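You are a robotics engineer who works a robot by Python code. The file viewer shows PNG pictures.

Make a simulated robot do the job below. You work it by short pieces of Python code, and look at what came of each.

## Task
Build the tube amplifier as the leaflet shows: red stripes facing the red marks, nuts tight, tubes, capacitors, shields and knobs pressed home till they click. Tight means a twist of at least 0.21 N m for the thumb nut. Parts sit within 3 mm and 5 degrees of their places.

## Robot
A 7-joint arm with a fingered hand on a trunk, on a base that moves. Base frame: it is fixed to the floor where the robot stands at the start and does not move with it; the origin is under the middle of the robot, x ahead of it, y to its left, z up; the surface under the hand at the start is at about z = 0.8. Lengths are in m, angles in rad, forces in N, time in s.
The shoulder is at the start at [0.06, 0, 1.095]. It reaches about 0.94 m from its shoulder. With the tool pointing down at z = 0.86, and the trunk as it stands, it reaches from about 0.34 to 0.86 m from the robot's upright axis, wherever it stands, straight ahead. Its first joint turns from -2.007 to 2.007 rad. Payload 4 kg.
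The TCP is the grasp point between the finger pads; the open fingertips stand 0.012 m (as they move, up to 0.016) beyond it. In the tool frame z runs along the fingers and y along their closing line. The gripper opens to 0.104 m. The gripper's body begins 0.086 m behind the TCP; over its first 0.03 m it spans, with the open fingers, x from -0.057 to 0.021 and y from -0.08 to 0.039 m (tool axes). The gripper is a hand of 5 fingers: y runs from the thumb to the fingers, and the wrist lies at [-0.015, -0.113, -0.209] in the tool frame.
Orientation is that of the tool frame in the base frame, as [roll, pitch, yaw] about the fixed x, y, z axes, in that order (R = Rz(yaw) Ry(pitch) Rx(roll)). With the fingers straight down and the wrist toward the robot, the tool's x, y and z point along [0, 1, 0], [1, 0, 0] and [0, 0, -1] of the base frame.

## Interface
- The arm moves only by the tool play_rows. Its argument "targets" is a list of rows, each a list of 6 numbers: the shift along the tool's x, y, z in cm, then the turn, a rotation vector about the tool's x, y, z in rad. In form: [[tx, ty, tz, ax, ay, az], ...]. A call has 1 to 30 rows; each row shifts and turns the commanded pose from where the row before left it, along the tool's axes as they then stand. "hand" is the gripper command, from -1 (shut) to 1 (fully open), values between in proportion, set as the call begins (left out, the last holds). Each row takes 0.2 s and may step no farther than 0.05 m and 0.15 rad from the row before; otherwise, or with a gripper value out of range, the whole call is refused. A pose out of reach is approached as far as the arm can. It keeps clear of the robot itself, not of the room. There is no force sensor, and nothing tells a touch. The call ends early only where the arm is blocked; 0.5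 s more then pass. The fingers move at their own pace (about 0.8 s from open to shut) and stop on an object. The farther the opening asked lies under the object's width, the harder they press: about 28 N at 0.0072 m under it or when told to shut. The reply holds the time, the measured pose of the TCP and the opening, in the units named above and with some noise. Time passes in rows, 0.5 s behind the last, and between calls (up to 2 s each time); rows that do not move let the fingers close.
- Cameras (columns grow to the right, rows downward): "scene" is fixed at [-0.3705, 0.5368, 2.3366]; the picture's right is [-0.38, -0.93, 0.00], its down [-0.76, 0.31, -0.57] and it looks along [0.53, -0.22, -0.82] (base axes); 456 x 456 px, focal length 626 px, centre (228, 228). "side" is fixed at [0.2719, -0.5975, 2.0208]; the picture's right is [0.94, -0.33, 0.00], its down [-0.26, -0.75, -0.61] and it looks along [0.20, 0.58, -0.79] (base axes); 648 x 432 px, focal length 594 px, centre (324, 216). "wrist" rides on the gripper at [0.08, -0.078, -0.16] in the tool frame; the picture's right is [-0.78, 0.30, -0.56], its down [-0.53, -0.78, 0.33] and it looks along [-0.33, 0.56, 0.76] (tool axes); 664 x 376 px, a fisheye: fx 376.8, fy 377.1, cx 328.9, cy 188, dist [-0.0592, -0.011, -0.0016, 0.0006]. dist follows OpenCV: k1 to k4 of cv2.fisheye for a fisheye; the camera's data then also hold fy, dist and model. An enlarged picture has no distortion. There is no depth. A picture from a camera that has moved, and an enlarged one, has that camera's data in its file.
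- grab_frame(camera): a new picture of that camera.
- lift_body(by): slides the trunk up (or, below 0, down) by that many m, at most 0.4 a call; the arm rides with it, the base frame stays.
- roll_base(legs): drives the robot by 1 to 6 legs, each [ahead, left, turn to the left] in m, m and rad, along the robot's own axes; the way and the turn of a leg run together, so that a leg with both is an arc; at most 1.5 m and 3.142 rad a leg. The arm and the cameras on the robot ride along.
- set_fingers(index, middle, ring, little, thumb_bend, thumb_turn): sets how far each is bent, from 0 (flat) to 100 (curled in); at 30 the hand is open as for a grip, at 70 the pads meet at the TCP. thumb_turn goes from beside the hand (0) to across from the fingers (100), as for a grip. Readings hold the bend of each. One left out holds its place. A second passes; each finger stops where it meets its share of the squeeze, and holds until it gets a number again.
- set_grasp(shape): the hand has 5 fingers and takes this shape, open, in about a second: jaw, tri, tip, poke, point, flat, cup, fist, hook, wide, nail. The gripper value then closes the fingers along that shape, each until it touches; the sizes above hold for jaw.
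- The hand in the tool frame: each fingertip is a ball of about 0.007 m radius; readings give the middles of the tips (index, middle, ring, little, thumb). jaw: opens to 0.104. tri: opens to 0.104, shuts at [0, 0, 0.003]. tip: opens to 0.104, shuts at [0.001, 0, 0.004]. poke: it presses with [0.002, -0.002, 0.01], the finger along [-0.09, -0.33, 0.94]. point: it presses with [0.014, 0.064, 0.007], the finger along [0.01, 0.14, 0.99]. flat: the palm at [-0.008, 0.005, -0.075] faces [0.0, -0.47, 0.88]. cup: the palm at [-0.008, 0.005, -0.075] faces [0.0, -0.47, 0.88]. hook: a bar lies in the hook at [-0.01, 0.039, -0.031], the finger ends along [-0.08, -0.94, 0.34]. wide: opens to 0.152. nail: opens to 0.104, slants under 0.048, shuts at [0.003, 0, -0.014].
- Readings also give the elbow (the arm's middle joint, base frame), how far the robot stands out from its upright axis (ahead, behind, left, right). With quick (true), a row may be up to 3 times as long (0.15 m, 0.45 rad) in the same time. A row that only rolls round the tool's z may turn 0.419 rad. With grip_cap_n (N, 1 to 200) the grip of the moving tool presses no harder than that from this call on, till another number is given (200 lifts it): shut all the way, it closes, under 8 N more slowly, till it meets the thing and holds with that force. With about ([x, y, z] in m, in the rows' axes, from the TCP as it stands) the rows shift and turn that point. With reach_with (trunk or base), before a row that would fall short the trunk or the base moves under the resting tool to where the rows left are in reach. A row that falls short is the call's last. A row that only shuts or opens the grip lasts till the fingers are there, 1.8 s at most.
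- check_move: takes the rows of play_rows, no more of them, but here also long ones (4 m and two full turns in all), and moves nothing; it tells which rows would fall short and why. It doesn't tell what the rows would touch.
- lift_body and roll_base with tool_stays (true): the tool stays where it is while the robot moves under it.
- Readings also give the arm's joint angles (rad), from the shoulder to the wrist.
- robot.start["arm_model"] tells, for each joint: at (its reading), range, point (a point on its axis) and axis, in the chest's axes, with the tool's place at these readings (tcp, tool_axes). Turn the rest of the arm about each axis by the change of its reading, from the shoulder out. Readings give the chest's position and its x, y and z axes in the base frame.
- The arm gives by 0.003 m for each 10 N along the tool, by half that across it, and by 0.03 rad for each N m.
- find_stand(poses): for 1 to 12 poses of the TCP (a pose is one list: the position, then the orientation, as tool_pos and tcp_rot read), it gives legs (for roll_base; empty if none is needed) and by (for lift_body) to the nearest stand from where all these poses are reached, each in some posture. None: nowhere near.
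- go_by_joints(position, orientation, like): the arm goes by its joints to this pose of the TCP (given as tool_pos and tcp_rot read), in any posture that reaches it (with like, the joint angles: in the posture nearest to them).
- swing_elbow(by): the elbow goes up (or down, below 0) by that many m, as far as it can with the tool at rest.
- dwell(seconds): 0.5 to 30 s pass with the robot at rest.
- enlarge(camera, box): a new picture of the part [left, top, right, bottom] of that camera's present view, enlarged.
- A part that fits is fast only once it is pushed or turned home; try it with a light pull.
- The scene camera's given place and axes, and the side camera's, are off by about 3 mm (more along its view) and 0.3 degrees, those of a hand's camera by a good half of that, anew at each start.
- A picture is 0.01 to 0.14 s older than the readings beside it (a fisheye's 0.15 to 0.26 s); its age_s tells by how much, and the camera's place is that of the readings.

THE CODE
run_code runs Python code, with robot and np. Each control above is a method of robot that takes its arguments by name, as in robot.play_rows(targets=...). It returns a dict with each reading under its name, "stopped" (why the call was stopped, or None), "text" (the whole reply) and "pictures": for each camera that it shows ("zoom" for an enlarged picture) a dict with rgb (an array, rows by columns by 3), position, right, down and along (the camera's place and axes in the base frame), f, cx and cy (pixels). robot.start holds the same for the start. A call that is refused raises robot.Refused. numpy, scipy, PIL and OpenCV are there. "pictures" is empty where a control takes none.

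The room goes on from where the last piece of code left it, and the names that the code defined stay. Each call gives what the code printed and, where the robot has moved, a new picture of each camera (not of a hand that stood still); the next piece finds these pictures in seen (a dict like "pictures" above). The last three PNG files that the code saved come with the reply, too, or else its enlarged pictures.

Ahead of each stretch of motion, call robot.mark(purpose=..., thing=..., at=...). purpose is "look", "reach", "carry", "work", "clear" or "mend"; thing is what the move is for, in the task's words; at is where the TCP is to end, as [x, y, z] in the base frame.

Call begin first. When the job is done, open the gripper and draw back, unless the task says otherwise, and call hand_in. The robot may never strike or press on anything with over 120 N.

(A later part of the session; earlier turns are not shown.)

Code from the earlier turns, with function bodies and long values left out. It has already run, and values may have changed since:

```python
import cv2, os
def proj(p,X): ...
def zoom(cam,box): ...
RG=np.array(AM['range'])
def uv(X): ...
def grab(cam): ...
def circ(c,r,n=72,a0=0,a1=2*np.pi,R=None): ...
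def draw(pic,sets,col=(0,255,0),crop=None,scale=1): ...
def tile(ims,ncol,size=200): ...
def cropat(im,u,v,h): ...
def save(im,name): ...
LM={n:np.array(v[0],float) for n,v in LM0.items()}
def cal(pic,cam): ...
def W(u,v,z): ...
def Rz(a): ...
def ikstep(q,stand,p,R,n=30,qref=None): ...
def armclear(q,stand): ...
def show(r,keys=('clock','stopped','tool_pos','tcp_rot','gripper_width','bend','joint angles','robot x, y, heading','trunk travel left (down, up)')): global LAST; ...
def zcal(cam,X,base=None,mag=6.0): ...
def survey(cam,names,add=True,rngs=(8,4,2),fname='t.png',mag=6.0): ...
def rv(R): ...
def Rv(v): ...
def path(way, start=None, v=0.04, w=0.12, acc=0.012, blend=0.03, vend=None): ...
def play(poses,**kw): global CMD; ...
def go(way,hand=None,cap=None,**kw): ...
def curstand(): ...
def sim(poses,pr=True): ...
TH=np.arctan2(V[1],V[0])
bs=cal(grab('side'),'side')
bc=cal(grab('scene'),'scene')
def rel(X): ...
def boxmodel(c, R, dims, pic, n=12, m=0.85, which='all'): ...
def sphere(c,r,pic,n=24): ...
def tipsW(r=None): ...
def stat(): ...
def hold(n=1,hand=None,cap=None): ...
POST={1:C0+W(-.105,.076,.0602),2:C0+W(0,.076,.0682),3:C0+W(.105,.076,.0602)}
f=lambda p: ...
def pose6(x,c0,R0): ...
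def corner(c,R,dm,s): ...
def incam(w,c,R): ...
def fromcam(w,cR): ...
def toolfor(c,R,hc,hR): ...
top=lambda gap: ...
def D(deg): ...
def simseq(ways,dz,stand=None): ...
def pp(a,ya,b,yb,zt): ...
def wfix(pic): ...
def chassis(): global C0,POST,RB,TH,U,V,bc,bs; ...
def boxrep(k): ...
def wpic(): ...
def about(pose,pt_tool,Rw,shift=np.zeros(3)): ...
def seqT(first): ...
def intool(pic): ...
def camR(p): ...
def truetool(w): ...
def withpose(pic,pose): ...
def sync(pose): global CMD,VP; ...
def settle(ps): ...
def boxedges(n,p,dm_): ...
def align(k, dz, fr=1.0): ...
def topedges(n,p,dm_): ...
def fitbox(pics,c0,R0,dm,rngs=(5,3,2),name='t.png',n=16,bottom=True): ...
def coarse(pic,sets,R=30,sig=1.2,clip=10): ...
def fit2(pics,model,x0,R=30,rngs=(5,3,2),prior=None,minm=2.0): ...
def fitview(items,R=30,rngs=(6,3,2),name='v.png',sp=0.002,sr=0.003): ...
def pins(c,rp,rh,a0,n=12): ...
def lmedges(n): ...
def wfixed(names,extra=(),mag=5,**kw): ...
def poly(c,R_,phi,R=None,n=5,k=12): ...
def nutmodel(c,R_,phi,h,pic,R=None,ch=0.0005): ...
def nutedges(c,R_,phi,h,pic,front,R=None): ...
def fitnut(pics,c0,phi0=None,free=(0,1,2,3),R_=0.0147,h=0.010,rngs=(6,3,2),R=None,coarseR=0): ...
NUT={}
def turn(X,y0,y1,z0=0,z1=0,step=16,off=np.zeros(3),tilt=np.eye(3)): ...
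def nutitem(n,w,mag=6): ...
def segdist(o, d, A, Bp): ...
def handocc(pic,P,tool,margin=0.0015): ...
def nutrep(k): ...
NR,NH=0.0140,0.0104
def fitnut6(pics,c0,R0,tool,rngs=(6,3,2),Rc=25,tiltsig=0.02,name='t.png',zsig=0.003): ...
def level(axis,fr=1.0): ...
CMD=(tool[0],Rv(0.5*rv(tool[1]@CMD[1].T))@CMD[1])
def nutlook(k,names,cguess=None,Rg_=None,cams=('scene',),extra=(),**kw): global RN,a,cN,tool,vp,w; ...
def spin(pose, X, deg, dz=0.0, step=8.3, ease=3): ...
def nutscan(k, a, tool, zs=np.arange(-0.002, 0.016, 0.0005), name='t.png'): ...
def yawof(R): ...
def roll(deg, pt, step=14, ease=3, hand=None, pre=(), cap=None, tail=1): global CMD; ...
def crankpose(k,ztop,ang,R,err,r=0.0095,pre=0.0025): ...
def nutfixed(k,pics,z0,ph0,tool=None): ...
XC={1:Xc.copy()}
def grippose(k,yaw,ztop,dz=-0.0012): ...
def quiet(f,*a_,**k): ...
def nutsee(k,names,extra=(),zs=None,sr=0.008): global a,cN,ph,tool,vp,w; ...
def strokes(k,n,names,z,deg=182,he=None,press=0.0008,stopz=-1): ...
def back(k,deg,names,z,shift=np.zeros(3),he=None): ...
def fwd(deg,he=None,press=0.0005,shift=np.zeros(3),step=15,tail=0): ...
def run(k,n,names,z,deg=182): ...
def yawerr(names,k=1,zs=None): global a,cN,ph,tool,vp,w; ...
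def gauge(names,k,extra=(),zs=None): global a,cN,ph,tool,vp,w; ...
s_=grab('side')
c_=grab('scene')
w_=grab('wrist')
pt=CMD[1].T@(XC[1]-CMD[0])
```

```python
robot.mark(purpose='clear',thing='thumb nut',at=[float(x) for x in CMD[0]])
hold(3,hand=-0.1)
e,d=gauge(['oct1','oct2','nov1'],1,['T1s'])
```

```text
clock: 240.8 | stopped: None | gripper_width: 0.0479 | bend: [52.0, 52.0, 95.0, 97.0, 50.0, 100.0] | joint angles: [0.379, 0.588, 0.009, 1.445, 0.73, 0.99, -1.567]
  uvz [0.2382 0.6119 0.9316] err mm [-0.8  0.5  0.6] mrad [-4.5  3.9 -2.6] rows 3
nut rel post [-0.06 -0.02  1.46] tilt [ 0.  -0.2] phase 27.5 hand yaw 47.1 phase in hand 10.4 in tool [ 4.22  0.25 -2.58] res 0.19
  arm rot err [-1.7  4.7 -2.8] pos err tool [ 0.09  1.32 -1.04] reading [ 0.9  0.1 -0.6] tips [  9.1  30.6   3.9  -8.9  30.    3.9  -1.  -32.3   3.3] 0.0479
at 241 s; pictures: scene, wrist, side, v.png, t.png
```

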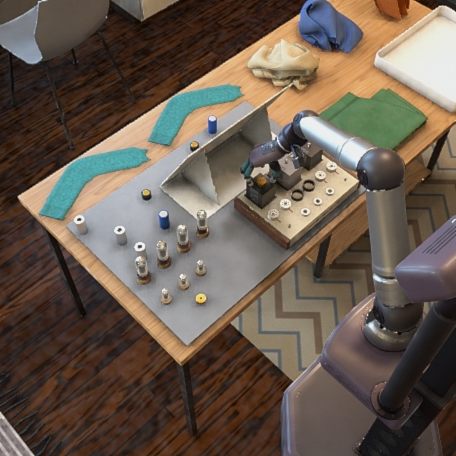

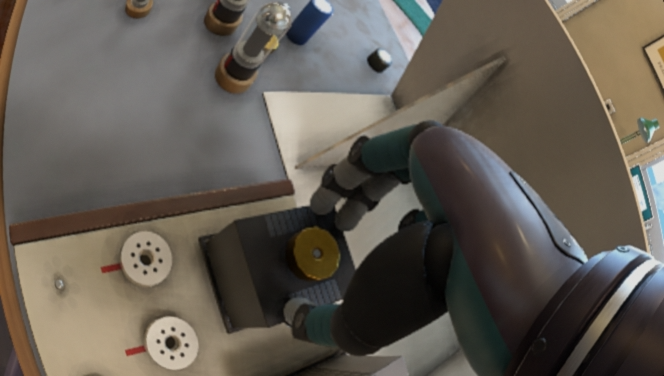

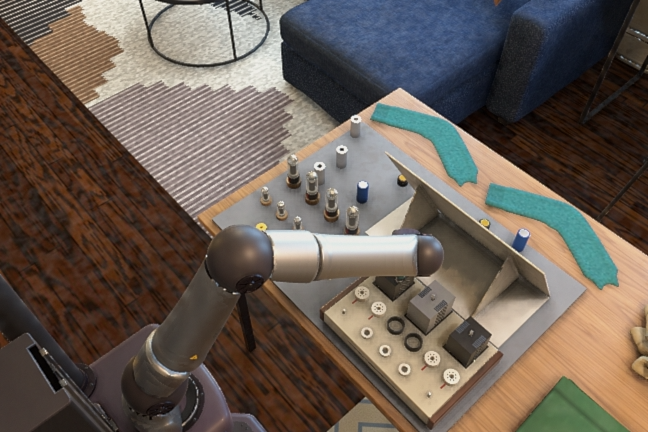

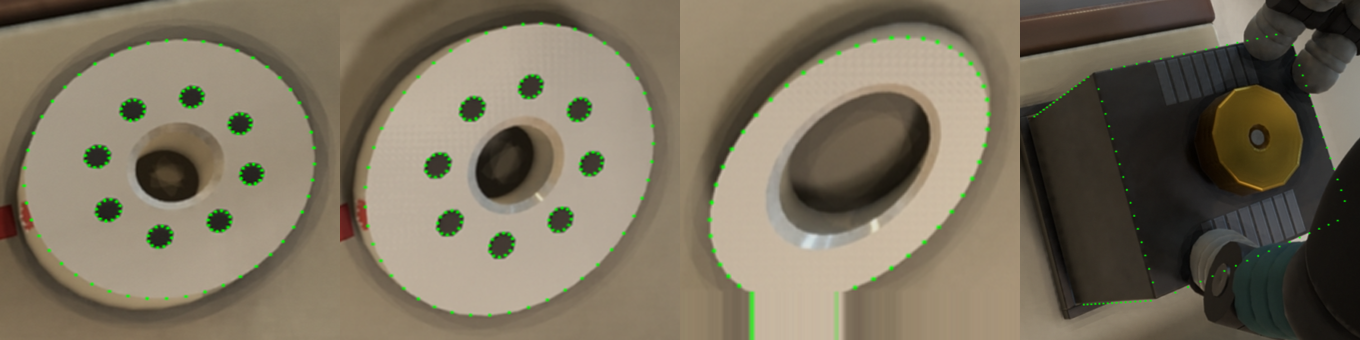

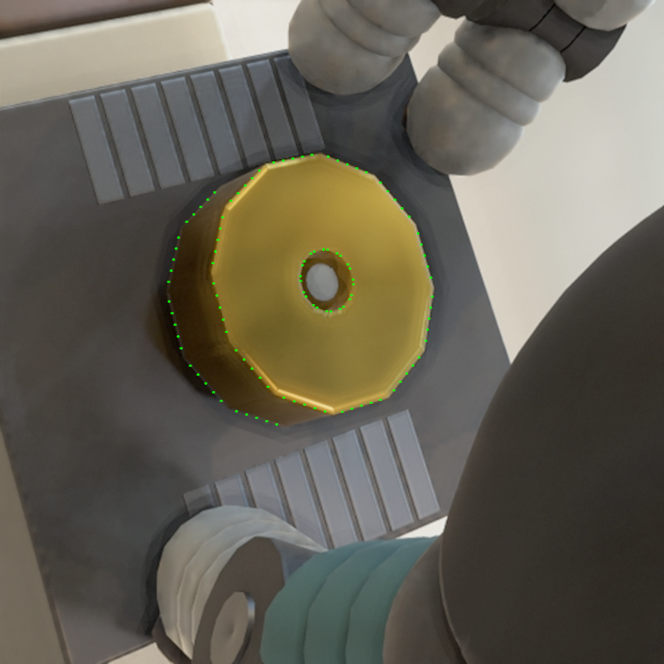

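```python
n='nut1';c=LM[n];print(uv(c),NUT[n],np.degrees(NUT[n][3]-TH)%30)
for yaw in(-46.2,-76.2):
    R=D(yaw);ph_=c-R@np.array([-0.0003,0.0015,0])
    way=[(CMD[0]+[0,0,0.045],CMD[1]),(W(-0.085,0.50,0.93),D(yaw+8)),(ph_+[0,0,0.03],R)]
    ps=path(way,v=0.04,acc=0.008,blend=0.06);o=sim(ps);print(len(ps),np.abs(o[:,7]).min(),np.abs(np.diff(o[:,2:],axis=0)).max())
    Rp=D(100)
    simseq([('pick',way+[(ph_+[0,0,-0.002],R)]),('carry',[(ph_+[0,0,0.08],R),(W(0.1,0.52,0.99),D(30)),(POST[2]+[0,0,0.045],Rp),(POST[2]+[0,0,0.004],Rp)]),('turn',[(POST[2]+[0,0,0.004],D(10)),(POST[2]+[0,0,0.004],D(-78))])],curstand()[3])
for k in(2,3):
    for y in(60,70,80,90,100,110,120):
        q=np.array(LAST['joint angles']);s_=curstand()
        for t in np.linspace(0,1,20): q,e=ikstep(q,s_,CMD[0]+t*(POST[k]-CMD[0]),D(47+t*(y-47)),15)
        print(k,y,round(e*1000,1),q.round(2),round(armclear(q,s_),3))
    for y in(-70,-80,-90,-100):
        q=np.array(LAST['joint angles']);s_=curstand()
        for t in np.linspace(0,1,20): q,e=ikstep(q,s_,CMD[0]+t*(POST[k]-CMD[0]),D(47+t*(y-47)),15)
        print(k,y,round(e*1000,1),q.round(2),round(armclear(q,s_),3))
print(RG)
```

```text
[-0.1127  0.4976  0.8245] [0.4186 0.291  0.8245 0.0977 0.0141 0.0099] 13.58212668956407
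sim max err 0.1 min board clear 0.024 q end [-1.3   0.73 -0.69  1.65 -0.27  0.9   1.73] limit margin [0.65 0.52 1.83 0.71 2.13 0.98 1.27]
20 0.3750749779687618 0.4502221906908407
  pick     err 0.1 clr 0.023 min|J6| 0.37 maxdq 0.43 margin 0.52 [-1.28  0.79 -0.67  1.66 -0.26  0.83  1.76]
  carry    err 0.1 clr 0.048 min|J6| 0.40 maxdq 0.42 margin 0.05 [ 0.35  0.99 -0.37  0.74  0.78  1.9  -2.29]
  turn     err 0.0 clr 0.024 min|J6| 0.57 maxdq 0.17 margin 0.12 [-0.62  1.09 -1.48  1.47  0.7   1.    0.66]
sim max err 0.1 min board clear 0.023 q end [-1.24  0.88 -0.74  1.41 -0.04  1.28  1.98] limit margin [0.67 0.53 1.75 0.74 2.13 0.73 1.02]
25 0.39439805917820187 0.3839116301427671
  pick     err 0.1 clr 0.023 min|J6| 0.39 maxdq 0.39 margin 0.53 [-1.23  0.94 -0.72  1.42 -0.02  1.23  2.01]
  carry    err 0.1 clr 0.048 min|J6| 0.42 maxdq 0.40 margin 0.04 [ 0.33  0.99 -0.43  0.74  0.83  1.91 -2.3 ]
  turn     err 0.0 clr 0.024 min|J6| 0.59 maxdq 0.17 margin 0.11 [-0.62  1.11 -1.51  1.47  0.75  1.02  0.63]
2 60 0.1 [ 0.55  0.73  0.01  1.17  0.66  1.32 -1.78] 0.031
2 70 0.0 [ 0.55  0.79  0.03  1.07  0.62  1.44 -1.88] 0.038
2 80 0.0 [ 0.55  0.85  0.06  0.96  0.56  1.57 -1.97] 0.048
2 90 0.0 [ 0.54  0.91  0.08  0.86  0.51  1.69 -2.07] 0.058
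2 100 0.0 [ 0.52  0.97  0.09  0.75  0.45  1.81 -2.17] 0.047
2 110 0.0 [ 0.49  1.03  0.11  0.64  0.38  1.92 -2.28] 0.037
2 120 8.2 [ 0.47  1.08  0.13  0.54  0.3   2.01 -2.41] 0.025
2 -70 0.0 [-0.56  0.83 -1.19  1.53  0.36  0.78  0.73] 0.039
2 -80 0.0 [-0.57  0.91 -1.24  1.46  0.36  0.91  0.9 ] 0.023
2 -90 0.0 [-0.55  0.98 -1.27  1.39  0.37  1.06  1.06] 0.011
2 -100 0.0 [-0.52  1.04 -1.3   1.3   0.38  1.2   1.21] 0.001
3 60 0.0 [ 0.68  0.94 -0.02  0.83  0.65  1.51 -1.82] 0.033
3 70 0.0 [ 0.68  1.01  0.01  0.69  0.6   1.66 -1.91] 0.04
3 80 0.0 [ 0.67  1.1   0.03  0.53  0.55  1.8  -1.99] 0.049
3 90 0.0 [ 0.65  1.2   0.05  0.33  0.51  1.97 -2.08] 0.06
3 100 60.0 [ 0.62  1.39  0.1   0.03  0.45  2.01 -2.13] 0.043
3 110 101.3 [ 0.59  1.47  0.13  0.03  0.36  2.01 -2.26] 0.036
3 120 132.4 [ 0.55  1.51  0.13  0.03  0.28  2.01 -2.43] 0.025
3 -70 0.0 [-0.27  0.87 -1.1   1.42  0.47  0.73  0.52] 0.036
3 -80 0.0 [-0.29  0.95 -1.18  1.36  0.46  0.85  0.71] 0.02
3 -90 0.0 [-0.29  1.02 -1.23  1.29  0.45  0.99  0.89] 0.007
3 -100 0.0 [-0.27  1.08 -1.27  1.2   0.45  1.13  1.06] -0.004
[[-1.9548  1.9548]
 [-0.3142  2.7053]
 [-2.5656  2.5656]
 [ 0.0349  2.6529]
 [-2.8623  2.8623]
 [-2.0071  2.0071]
 [-3.002   3.002 ]]
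at 241 s; pictures: none, as the robot has not moved
```

```python
R=D(-46.4);c=LM['nut1'];ph_=c-R@np.array([-0.0003,0.0015,0])
robot.mark(purpose='reach',thing='thumb nut',at=[float(x) for x in ph_+[0,0,-0.002]])
way=[(CMD[0]+[0,0,0.045],CMD[1]),(W(-0.085,0.50,0.935),D(-38)),(ph_+[0,0,0.028],R)]
ps=path(way,v=0.036,w=0.10,acc=0.008,blend=0.06);sim(ps)
r=play(settle(settle(ps)),hand=-0.1)
w=cal(grab('wrist'),'wrist');tool=truetool(w)
a=zcal('wrist',c,w,5)
cN,RN,e=fitnut6([a],c,Rz(NUT['nut1'][3]),tool,Rc=40,tiltsig=0.002,zsig=0.002)
print('seen-world mm',((cN-c)*1000).round(2),'in tool',(tool[1].T@(cN-tool[0])*1000).round(2),'tool vs cmd',((tool[0]-CMD[0])*1000).round(1),(rv(tool[1]@CMD[1].T)*1000).round(1),'phase',np.degrees(np.arctan2(RN[1,0],RN[0,0])-TH)%30,e)
```

```text
sim max err 0.1 min board clear 0.023 q end [-1.27  0.72 -0.65  1.65 -0.3   0.9   1.75] limit margin [0.67 0.51 1.87 0.72 2.13 0.98 1.25]
clock: 246.7 | stopped: None | gripper_width: 0.0479 | bend: [52.0, 52.0, 95.0, 96.0, 50.0, 100.0] | joint angles: [-1.286, 0.742, -0.712, 1.648, -0.232, 0.88, 1.688]
  uvz [-0.1156  0.4957  0.8537] err mm [-1.6  1.1  1.2] mrad [-2.1  0.3 -3.2] rows 25
seen-world mm [-1.06 -0.44  1.76] in tool [-1.26  1.83 27.32] tool vs cmd [-1.   0.6  1.1] [-2.4 -0.5 -3.2] phase 13.90057038177078 0.1010062123178914
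at 247 s; pictures: scene, wrist, side, t.png
```

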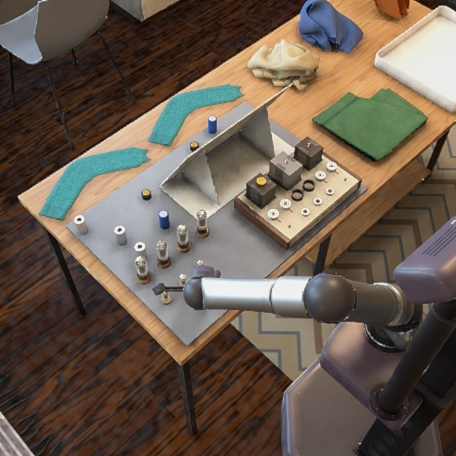

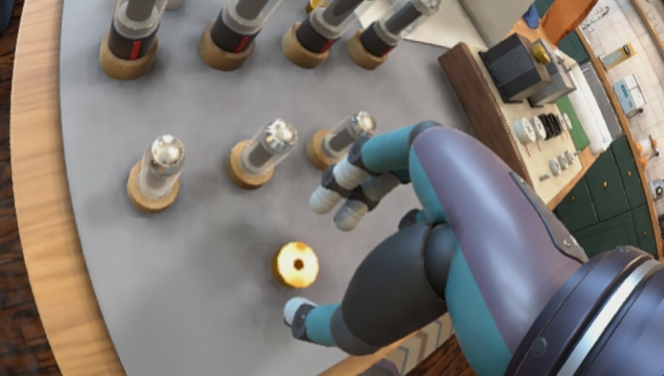

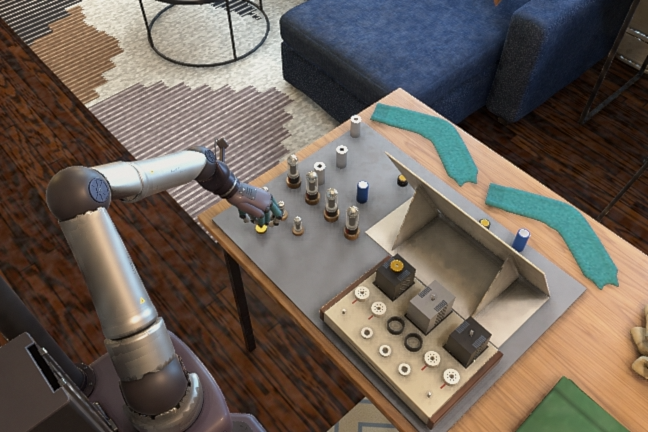

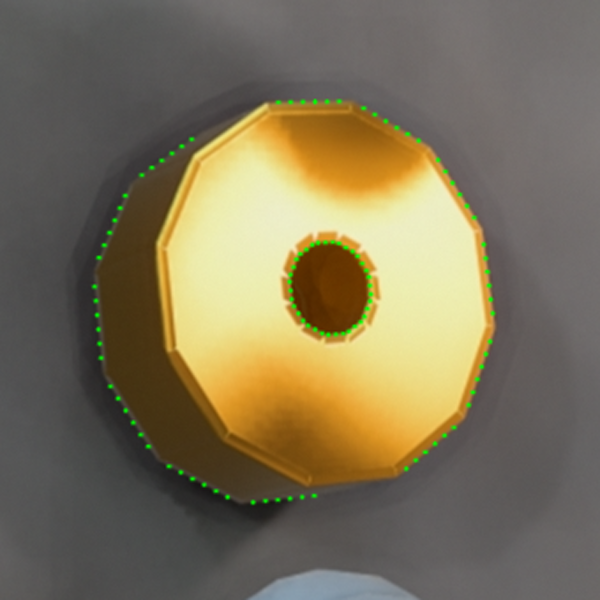

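```python
TW4=w;TA4=a;TZ4=[]
boxes=[[85,0,185,100],[185,0,285,100],[265,0,365,100],[335,0,445,100],[105,120,205,220],[215,100,315,200],[295,90,395,190]]
for b in boxes: TZ4.append(cal(zoom('wrist',b),'wrist'))
TO4=[zcal('wrist',LM[n],w,6) for n in('oct1','oct2','nov1')]
save(tile([p['rgb'][:min(p['rgb'].shape[:2]),:min(p['rgb'].shape[:2])] for p in TZ4[:4]],2,660),'a.png');save(tile([p['rgb'] for p in TZ4[4:]],3,600),'b.png');print([p['rgb'].shape for p in TZ4])
```

```text
[(664, 664, 3), (664, 664, 3), (664, 664, 3), (664, 664, 3), (664, 664, 3), (664, 664, 3), (664, 664, 3)]
at 247 s; pictures: a.png, b.png
```

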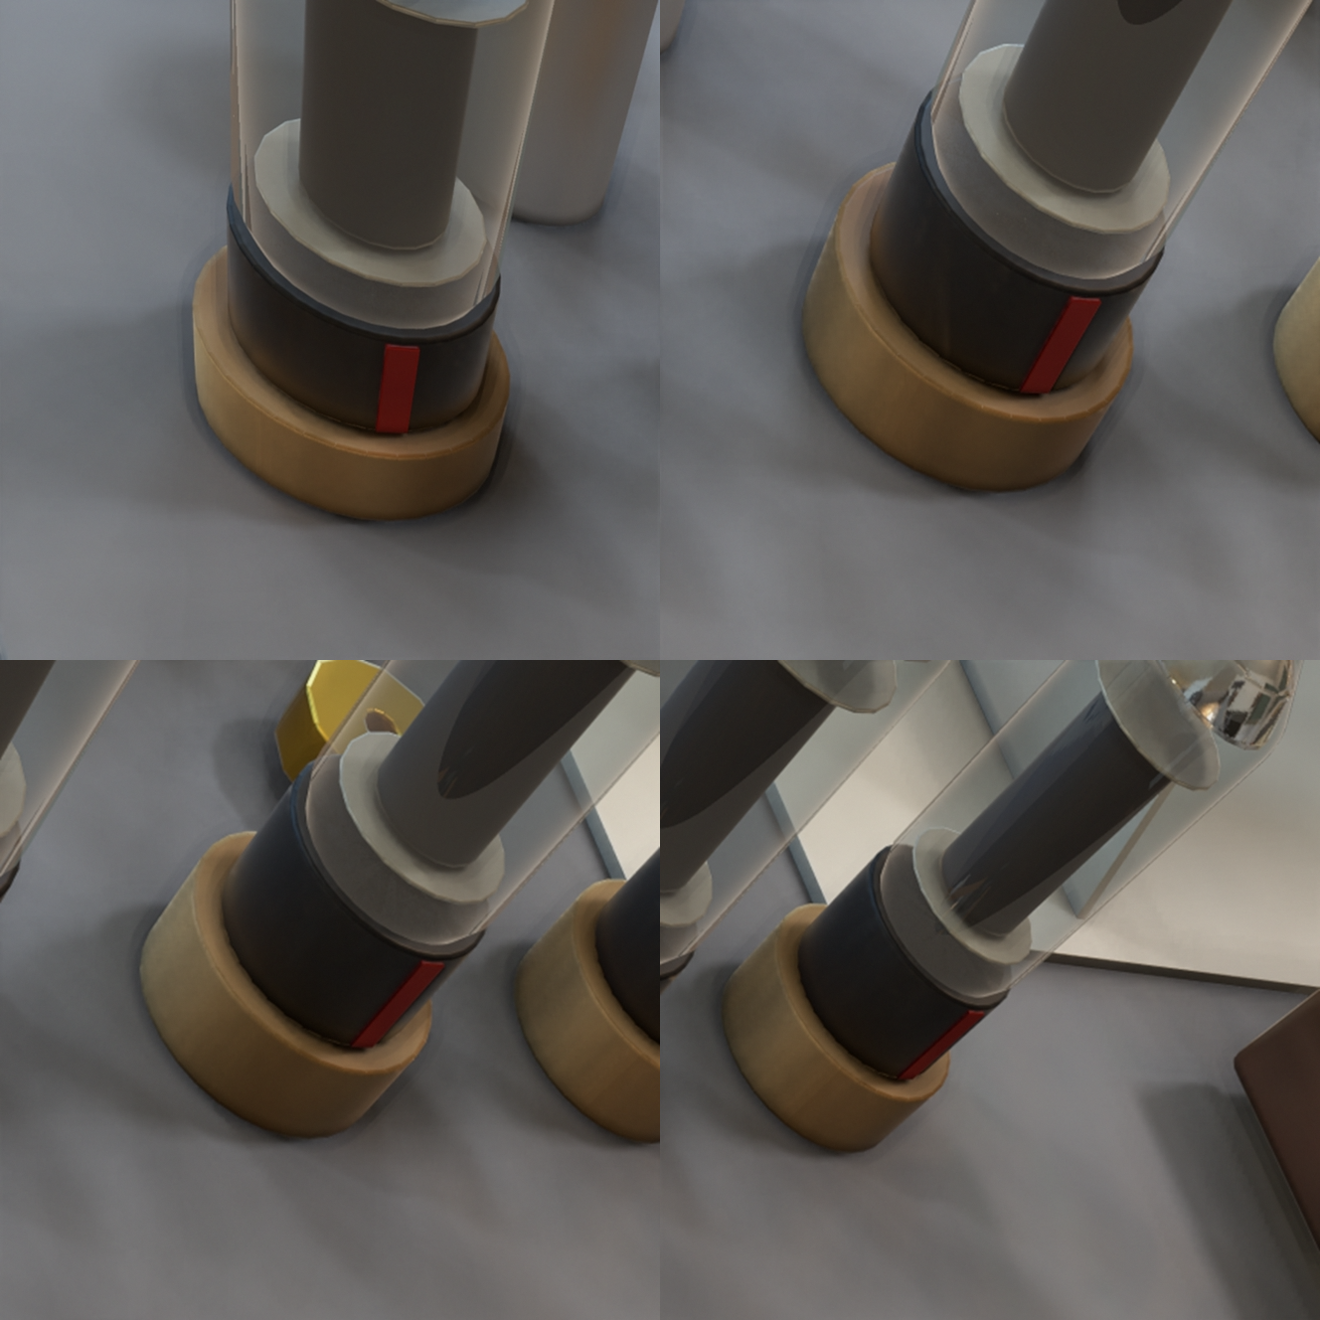

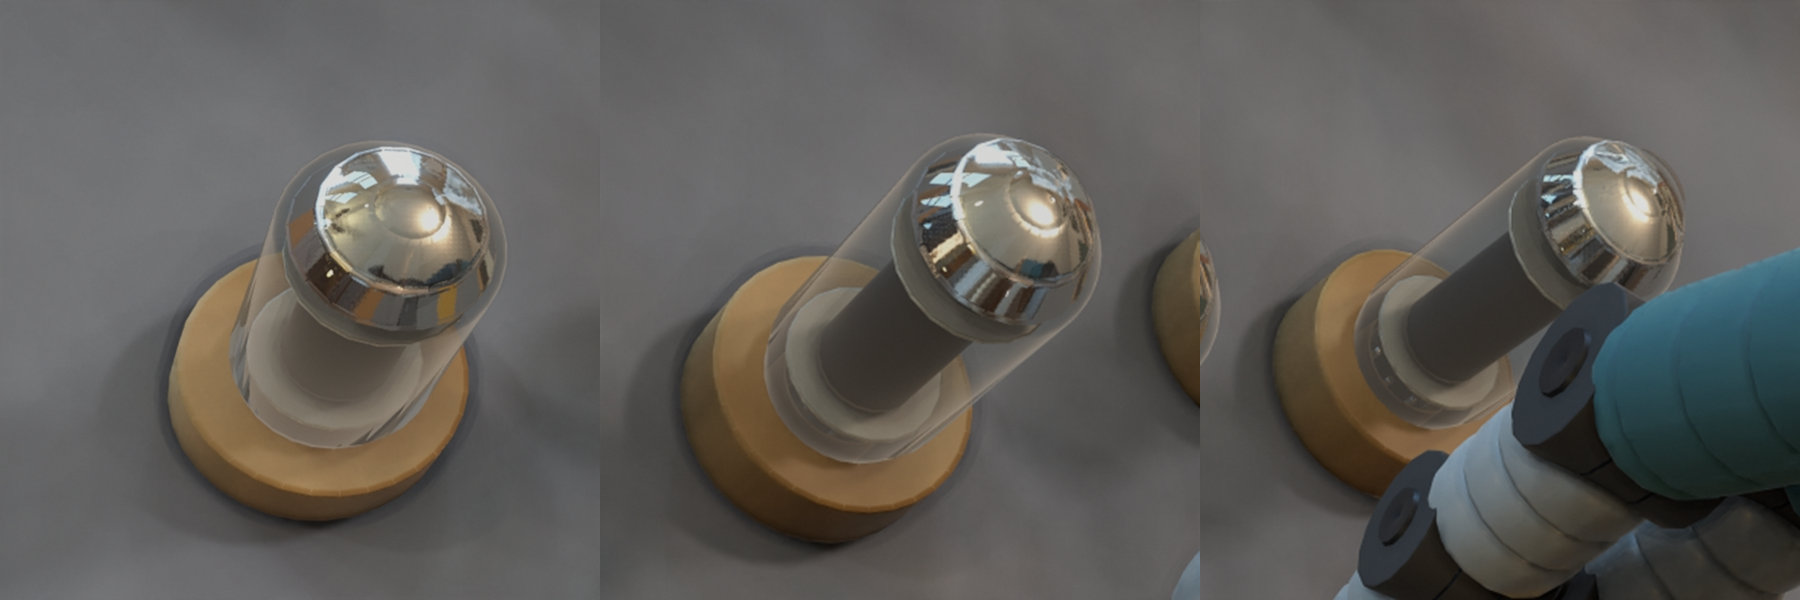

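```python
R=CMD[1];tgt=CMD[0]+R@np.array([-0.0012,0.0006,0.0298])
robot.mark(purpose='reach',thing='thumb nut',at=[float(x) for x in tgt])
r=go([(tgt,R)],v=0.012,acc=0.006)
r=hold(3,hand=-0.72);print(r['fingertips'])
w=cal(grab('wrist'),'wrist');tool=truetool(w)
a=cal(zoom('wrist',[255,195,385,325]),'wrist')
cN,RN,e=fitnut6([a],tool[0]+tool[1]@[0,0.0015,-0.0018],Rz(NUT['nut1'][3]),tool,Rc=30,tiltsig=0.02,zsig=0.002)
print('in tool',(tool[1].T@(cN-tool[0])*1000).round(2),'axis in tool deg',np.degrees(tool[1].T@RN[:,2])[:2].round(2),e)
```

```text
clock: 248.0 | stopped: None | gripper_width: 0.0479 | bend: [52.0, 52.0, 95.0, 96.0, 50.0, 100.0] | joint angles: [-1.278, 0.796, -0.696, 1.665, -0.22, 0.82, 1.716]
  uvz [-0.1135  0.4948  0.8233] err mm [-1.7  0.2  0.6] mrad [-3.9  1.1 -3.2] rows 4
clock: 249.8 | stopped: None | gripper_width: 0.0195 | bend: [63.0, 63.0, 100.0, 100.0, 61.0, 100.0] | joint angles: [-1.278, 0.798, -0.696, 1.665, -0.22, 0.82, 1.716]
  uvz [-0.1135  0.4949  0.8233] err mm [-1.6  0.2  0.6] mrad [-2.1  0.3 -3.2] rows 3
[[0.0081, 0.0157, 0.0043], [-0.01, 0.0169, 0.0046], [-0.0245, -0.0063, -0.0641], [-0.0355, -0.0067, -0.07], [0.0001, -0.0179, 0.0026]]
in tool [ 0.38  0.88 -1.66] axis in tool deg [-0.78  0.56] 0.12021639652753284
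at 250 s; pictures: scene, wrist, side, t.png
```

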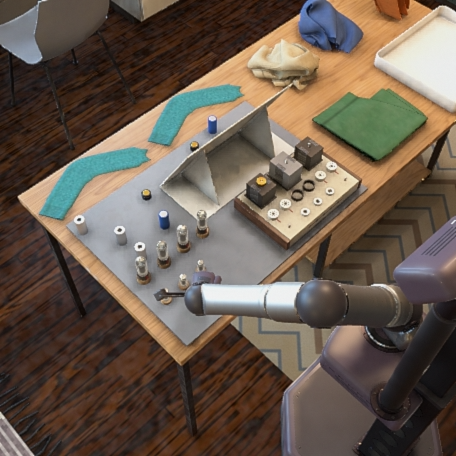

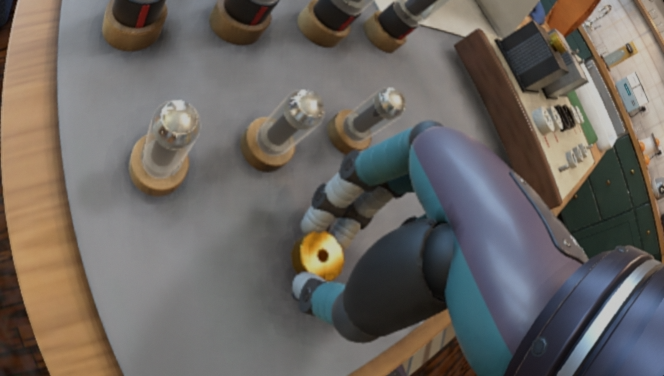

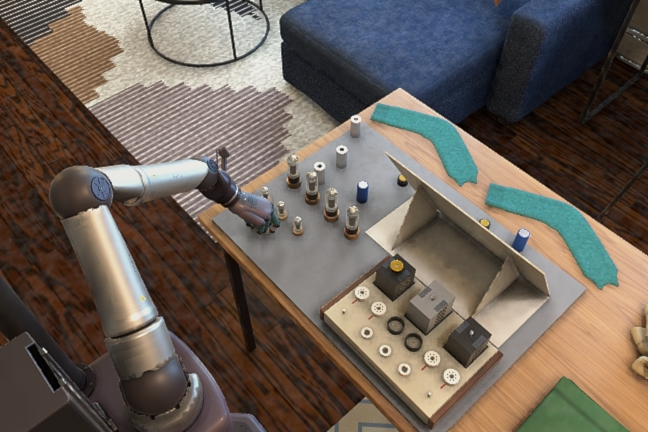

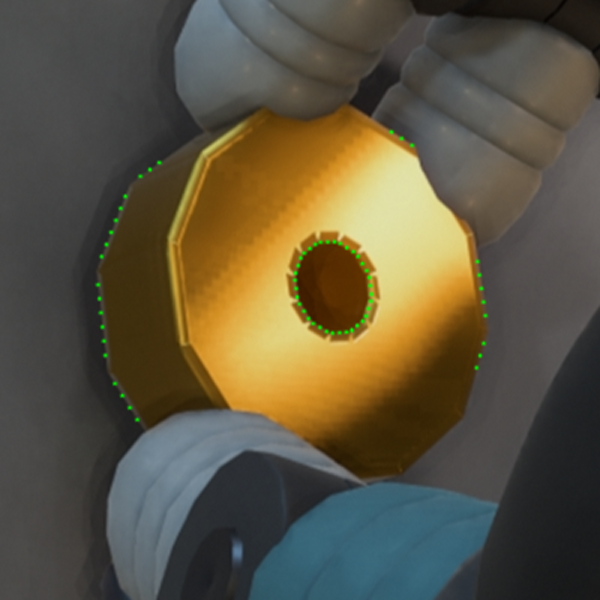

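```python
Rp=D(100);NIN=np.array([0.0003,0.001,-0.0017])
pp=POST[2]+[0,0,0.021]-Rp@NIN
robot.mark(purpose='carry',thing='thumb nut',at=[float(x) for x in pp-[0,0,0.015]])
way=[(CMD[0]+[0,0,0.10],CMD[1]),(W(0.12,0.52,1.0),D(20)),(pp+[0,0,0.025],Rp),(pp,Rp,0.012)]
ps=path(way,v=0.036,w=0.11,acc=0.008,blend=0.06);o=sim(ps);print(len(ps),np.abs(o[:,7]).min(),np.abs(np.diff(o[:,2:],axis=0)).max())
r=play(settle(settle(ps)))
w=cal(grab('wrist'),'wrist')
print({n:proj(w,LM[n]).round(0) for n in LM if n[:3] in('oct','nov','rin','sha','T1s','T2s','TPs')})
```

```text
sim max err 0.1 min board clear 0.05 q end [ 0.31  1.   -0.51  0.7   0.89  1.96 -2.29] limit margin [0.61 0.36 1.78 0.63 1.89 0.01 0.71]
32 0.45187197836254217 0.4059252804992266
clock: 256.4 | stopped: None | gripper_width: 0.0199 | bend: [64.0, 63.0, 100.0, 100.0, 61.0, 100.0] | joint angles: [0.363, 1.025, -0.428, 0.595, 0.864, 2.007, -2.222]
  uvz [0.3395 0.6085 0.9804] err mm [-2.5  0.2  2.5] mrad [ 1.1  3.1 -2.3] rows 30
clock: 257.9 | stopped: None | gripper_width: 0.0199 | bend: [64.0, 63.0, 100.0, 100.0, 61.0, 100.0] | joint angles: [0.347, 1.038, -0.466, 0.634, 0.883, 1.977, -2.26]
  uvz [0.3401 0.6093 0.9628] err mm [-1.7  0.1  2.4] mrad [ 0.1  4.8 -4.2] rows 4
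{'oct1': array([273., 107.]), 'oct2': array([239., 142.]), 'oct3': array([112., 297.]), 'oct4': array([ 73., 356.]), 'nov1': array([168., 115.]), 'nov2': array([121., 160.]), 'nov3': array([ 72., 214.]), 'TPs': array([295., 269.]), 'ring1': array([200., 186.]), 'ring2': array([156., 239.]), 'shaft1': array([221.,  66.]), 'shaft2': array([ 13., 285.]), 'T2s': array([202., 413.]), 'T1s': array([354., 162.])}
at 258 s; pictures: scene, wrist, side
```

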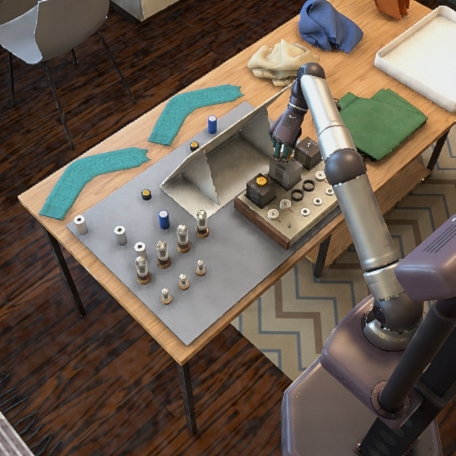

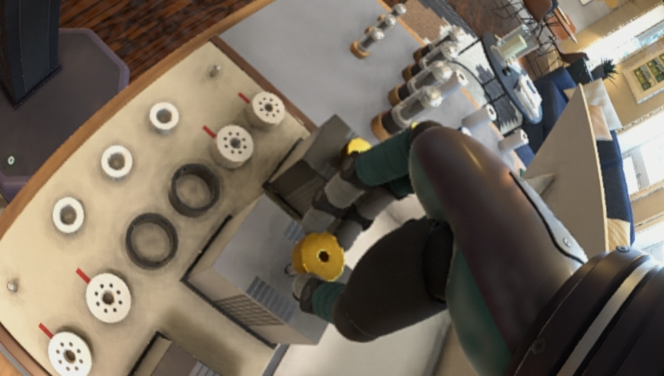

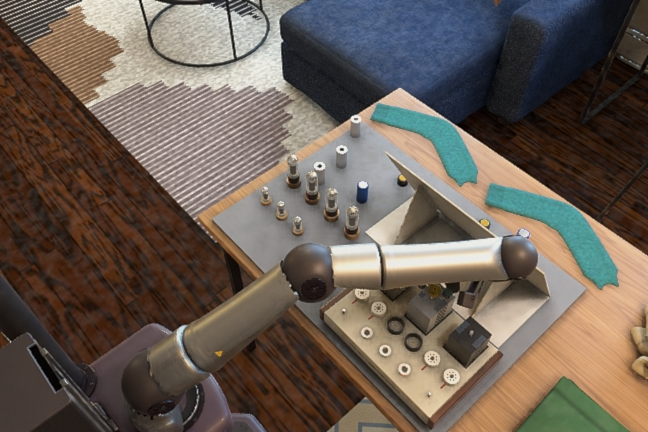

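```python
NM2=['oct1','oct2','oct3','nov1','nov3']
vp,w=wfixed(NM2,sr=0.006,sp=0.004,R=50);tool=truetool(withpose({},vp))
a=withpose(cal(zoom('wrist',[255,195,385,325]),'wrist'),vp)
ph0=NUT['nut1'][3]+np.radians(146.4)
cN,RN,e=fitnut6([a],tool[0]+tool[1]@NIN,Rz(ph0),tool,Rc=30,tiltsig=0.03,zsig=0.002);nutrep(2)
print('post in tool',(tool[1].T@(POST[2]-tool[0])*1000).round(2))
ps_=[zcal('side',cN,bs,6),zcal('scene',cN,bc,6)]
save(tile([cropat(draw(p,[poly(cN,NR,0,RN)[0],circ(POST[2],.003,12)[0]],scale=2),*(2*proj(p,cN-[0,0,.01])),int(2*0.04*p['f']/np.linalg.norm(cN-p['position']))) for p in ps_],2,600),'f.png')
```

```text
view fix mm [0.7 2.7 0.7] mrad [ 0.9  0.9 -0.3] res 0.28
  true tool uvz [0.3392 0.61   0.9615] vs cmd [-1.7 -0.9  1.1] mrad [ 0.   6.1 -6. ]
nut top rel post [-2.7   0.3  20.19] boss [-3.02  0.23  5.7 ] axis uv deg [1.24 0.3 ] yaw 129.3 in tool [-1.08  1.78  0.19] 0.17
post in tool [-0.43 -0.89 20.38]
at 258 s; pictures: v.png, t.png, f.png
```

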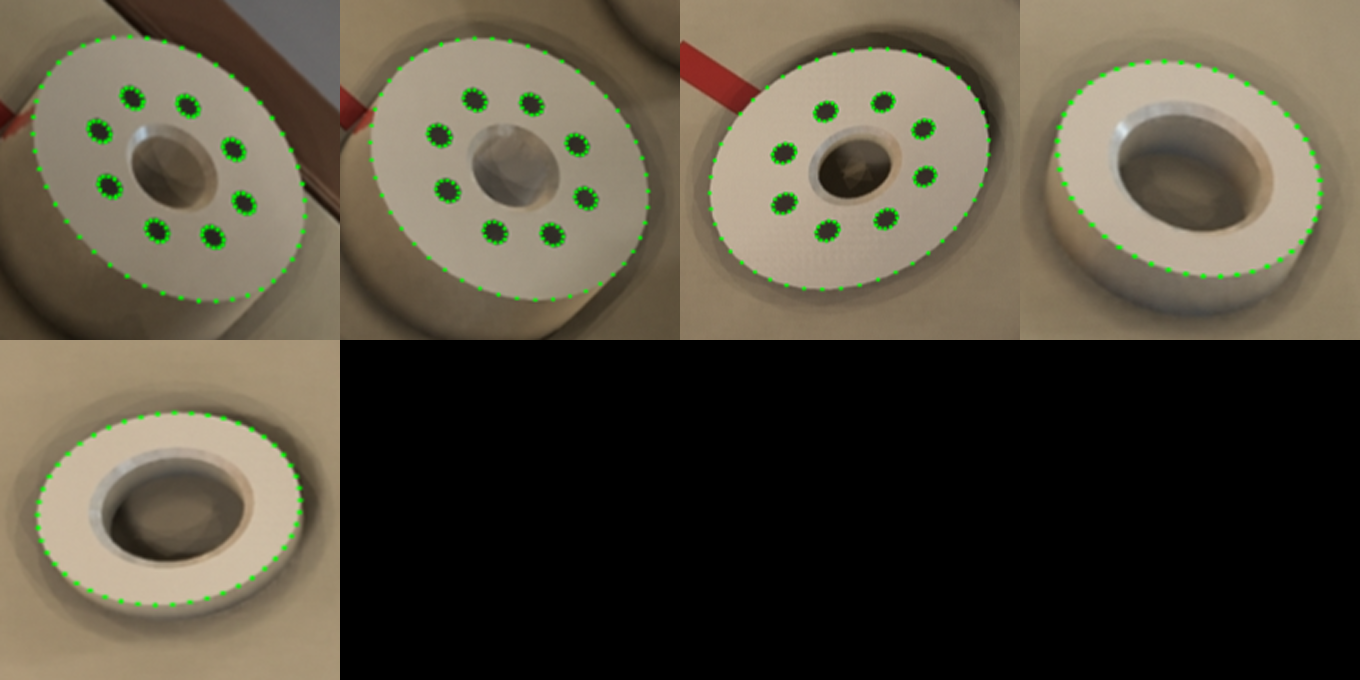

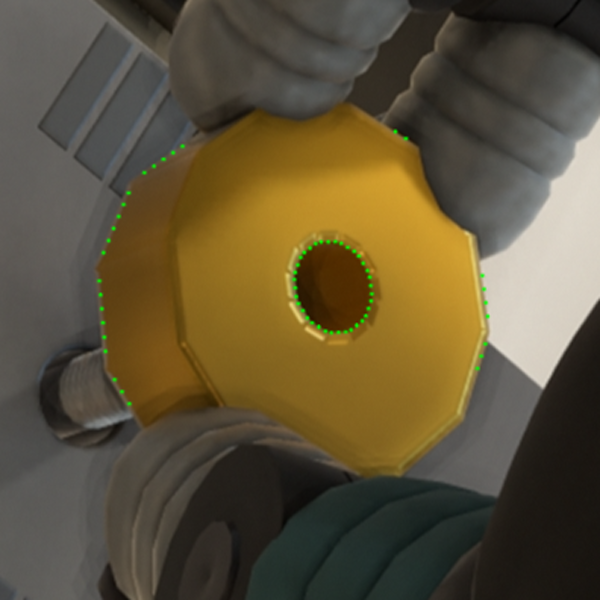

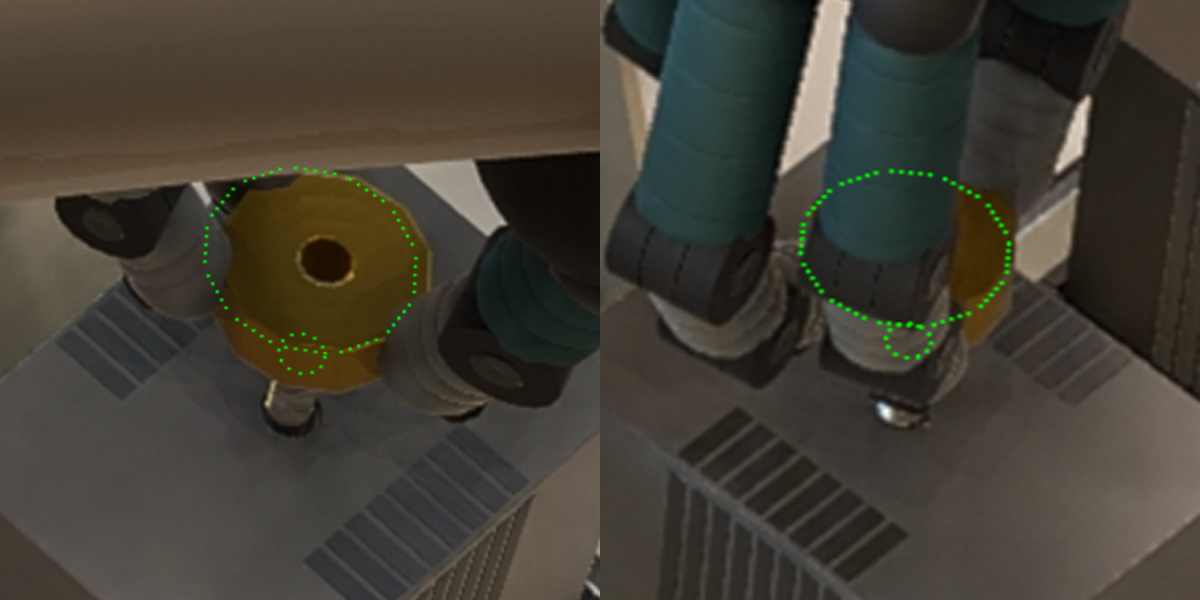

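```python
cN,RN,e=fitnut6([a,ps_[0]],tool[0]+tool[1]@NIN,RN,tool,Rc=14,tiltsig=0.03,zsig=0.002);nutrep(2)
```

```text
nut top rel post [-0.34 -1.39 24.39] boss [ 0.03 -1.39  9.89] axis uv deg [-1.44 -0.  ] yaw 127.5 in tool [ 1.01 -0.25 -4.  ] 0.52
at 258 s; pictures: t.png
```

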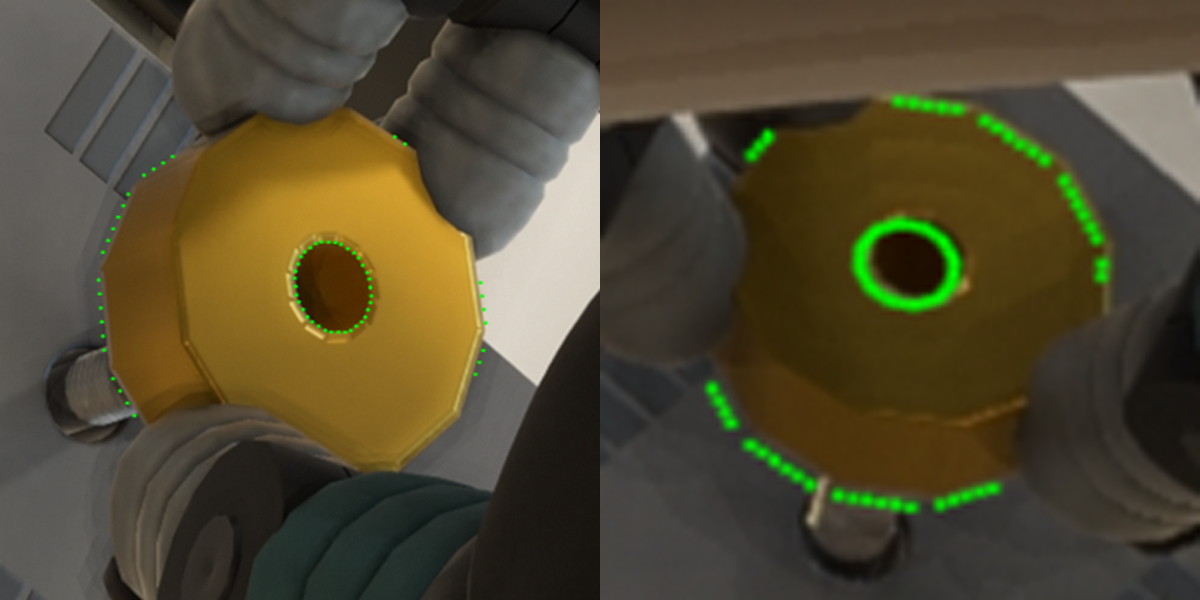

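```python
c1=tool[0]+tool[1]@np.array([-0.0002,0.0009,-0.0017]);print('nut rel post',((uv(c1)-uv(POST[2]))*1000).round(2))
S=[circ(POST[2]-[0,0,.014],.0035,24)[0],circ(POST[2]-[0,0,.010],.0025,16)[0],circ(POST[2]-[0,0,.006],.0025,16)[0],circ(c1-[0,0,.0004],.0034,16)[0],poly(c1-[0,0,.0004],NR,0,RN,n=2)[0]]
save(tile([cropat(draw(p,S,scale=s),*(s*proj(p,c1-[0,0,.016])),int(s*0.024*p['f']/np.linalg.norm(c1-p['position']))) for p,s in((a,1),(ps_[0],5))],2,800),'f.png')
out=survey('side',['oct3','oct4','nov3','nov2'],add=False,fname='g.png')
```

```text
nut rel post [-1.68 -0.41 22.08]
side oct3 [ 0.24 -0.21] 16.02 0.06 True
side oct4 [ 0.26 -0.22] 16.02 0.06 True
side nov3 [ 0.21 -0.22] 12.23 0.04 True
side nov2 [ 0.2 -0.2] 12.23 0.04 True
at 258 s; pictures: f.png, g.png
```

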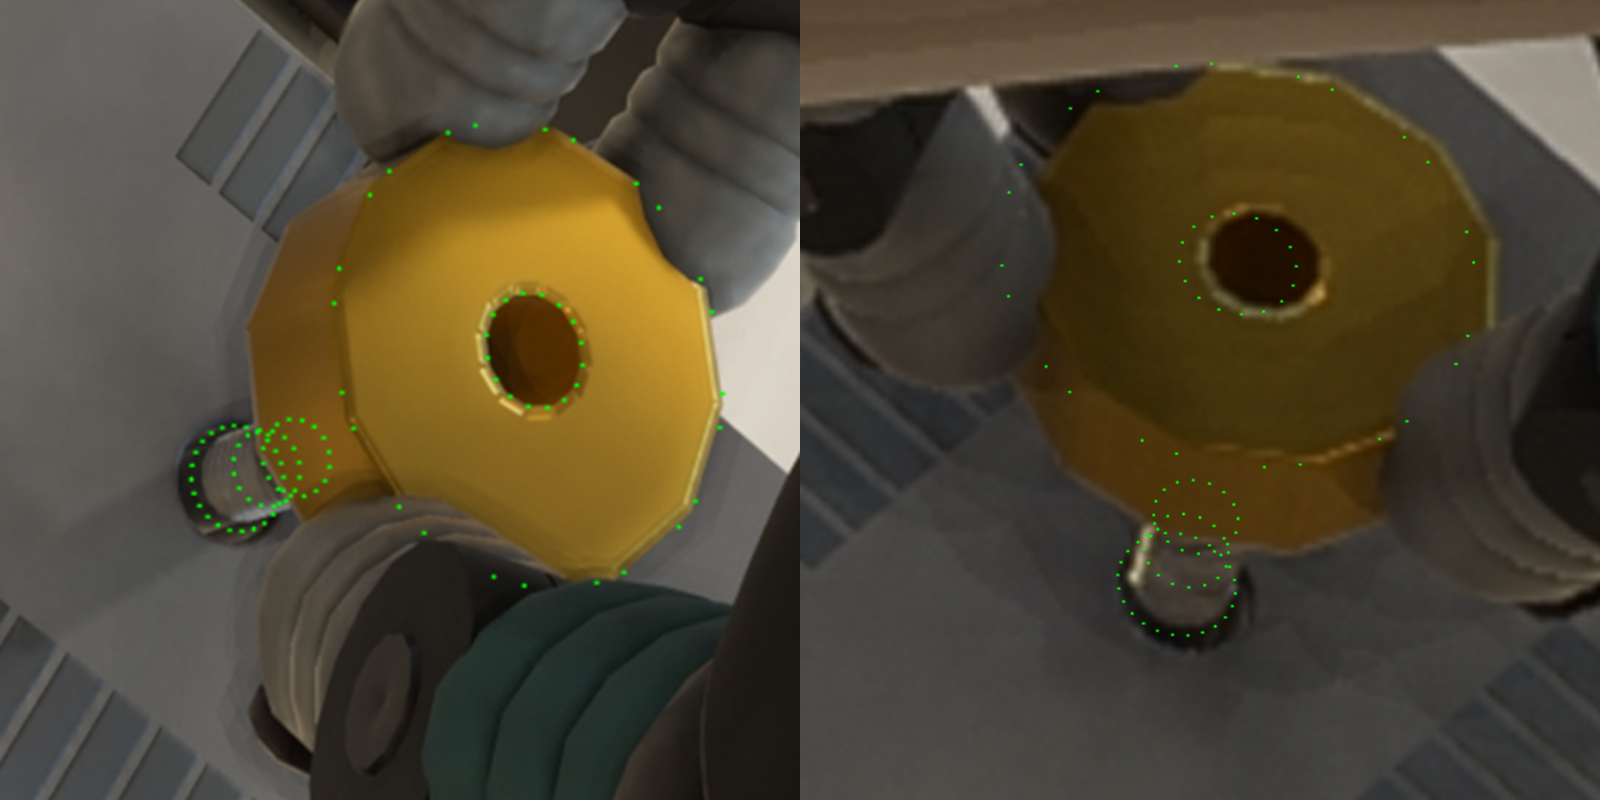

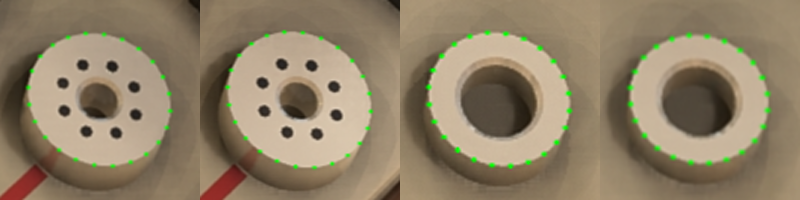

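```python
R=CMD[1];p1=CMD[0]+W(0.0014,0,-0.004);p2=p1-[0,0,0.005]
r=play([(CMD[0]+W(0.0011,0,-0.002),R),(p1-[0,0,.0005],R),(p1-[0,0,.003],R),(p2,R),(p2,R),(p2,R)]);print(r['fingertips'])
vp,w=wfixed(NM2,sr=0.006,sp=0.004,R=50);tool=truetool(withpose({},vp))
a=withpose(cal(zoom('wrist',[255,195,385,325]),'wrist'),vp)
c1=tool[0]+tool[1]@np.array([-0.0002,0.0009,-0.0017]);print('nut rel post',((uv(c1)-uv(POST[2]))*1000).round(2))
ps_=[zcal('side',c1,bs,6),zcal('scene',c1,bc,6)]
S=[circ(POST[2]-[0,0,.014],.0035,24)[0],circ(c1-[0,0,.0004],.0034,16)[0],poly(c1-[0,0,.0004],NR,0,Rz(TH+np.radians(129.3)),n=3)[0]]
save(tile([cropat(draw(p,S,scale=s),*(s*proj(p,c1-[0,0,.01])),int(s*0.024*p['f']/np.linalg.norm(c1-p['position']))) for p,s in((a,1),(ps_[0],5),(ps_[1],6))],3,600),'f.png')
```

```text
clock: 259.2 | stopped: None | gripper_width: 0.0199 | bend: [64.0, 63.0, 100.0, 100.0, 61.0, 100.0] | joint angles: [0.347, 1.047, -0.464, 0.648, 0.878, 1.963, -2.274]
  uvz [0.3413 0.6079 0.9524] err mm [-3.1 -0.2  1. ] mrad [ 0.9  5.3 -4.2] rows 6
[[0.0089, 0.0154, 0.0022], [-0.0092, 0.0165, 0.003], [-0.0249, -0.0038, -0.0645], [-0.0372, -0.0045, -0.0713], [0.0001, -0.0179, 0.0026]]
  view fix mm [0.5 2.3 0.8] mrad [-1.9 -0.3 -2.5] res 0.31
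  true tool uvz [0.3412 0.6109 0.9526] vs cmd [-1.1 -0.   1.2] mrad [ 0.9  5.5 -5.8]
nut rel post [ 0.34  0.52 13.2 ]
at 259 s; pictures: scene, wrist, side, v.png, f.png
```

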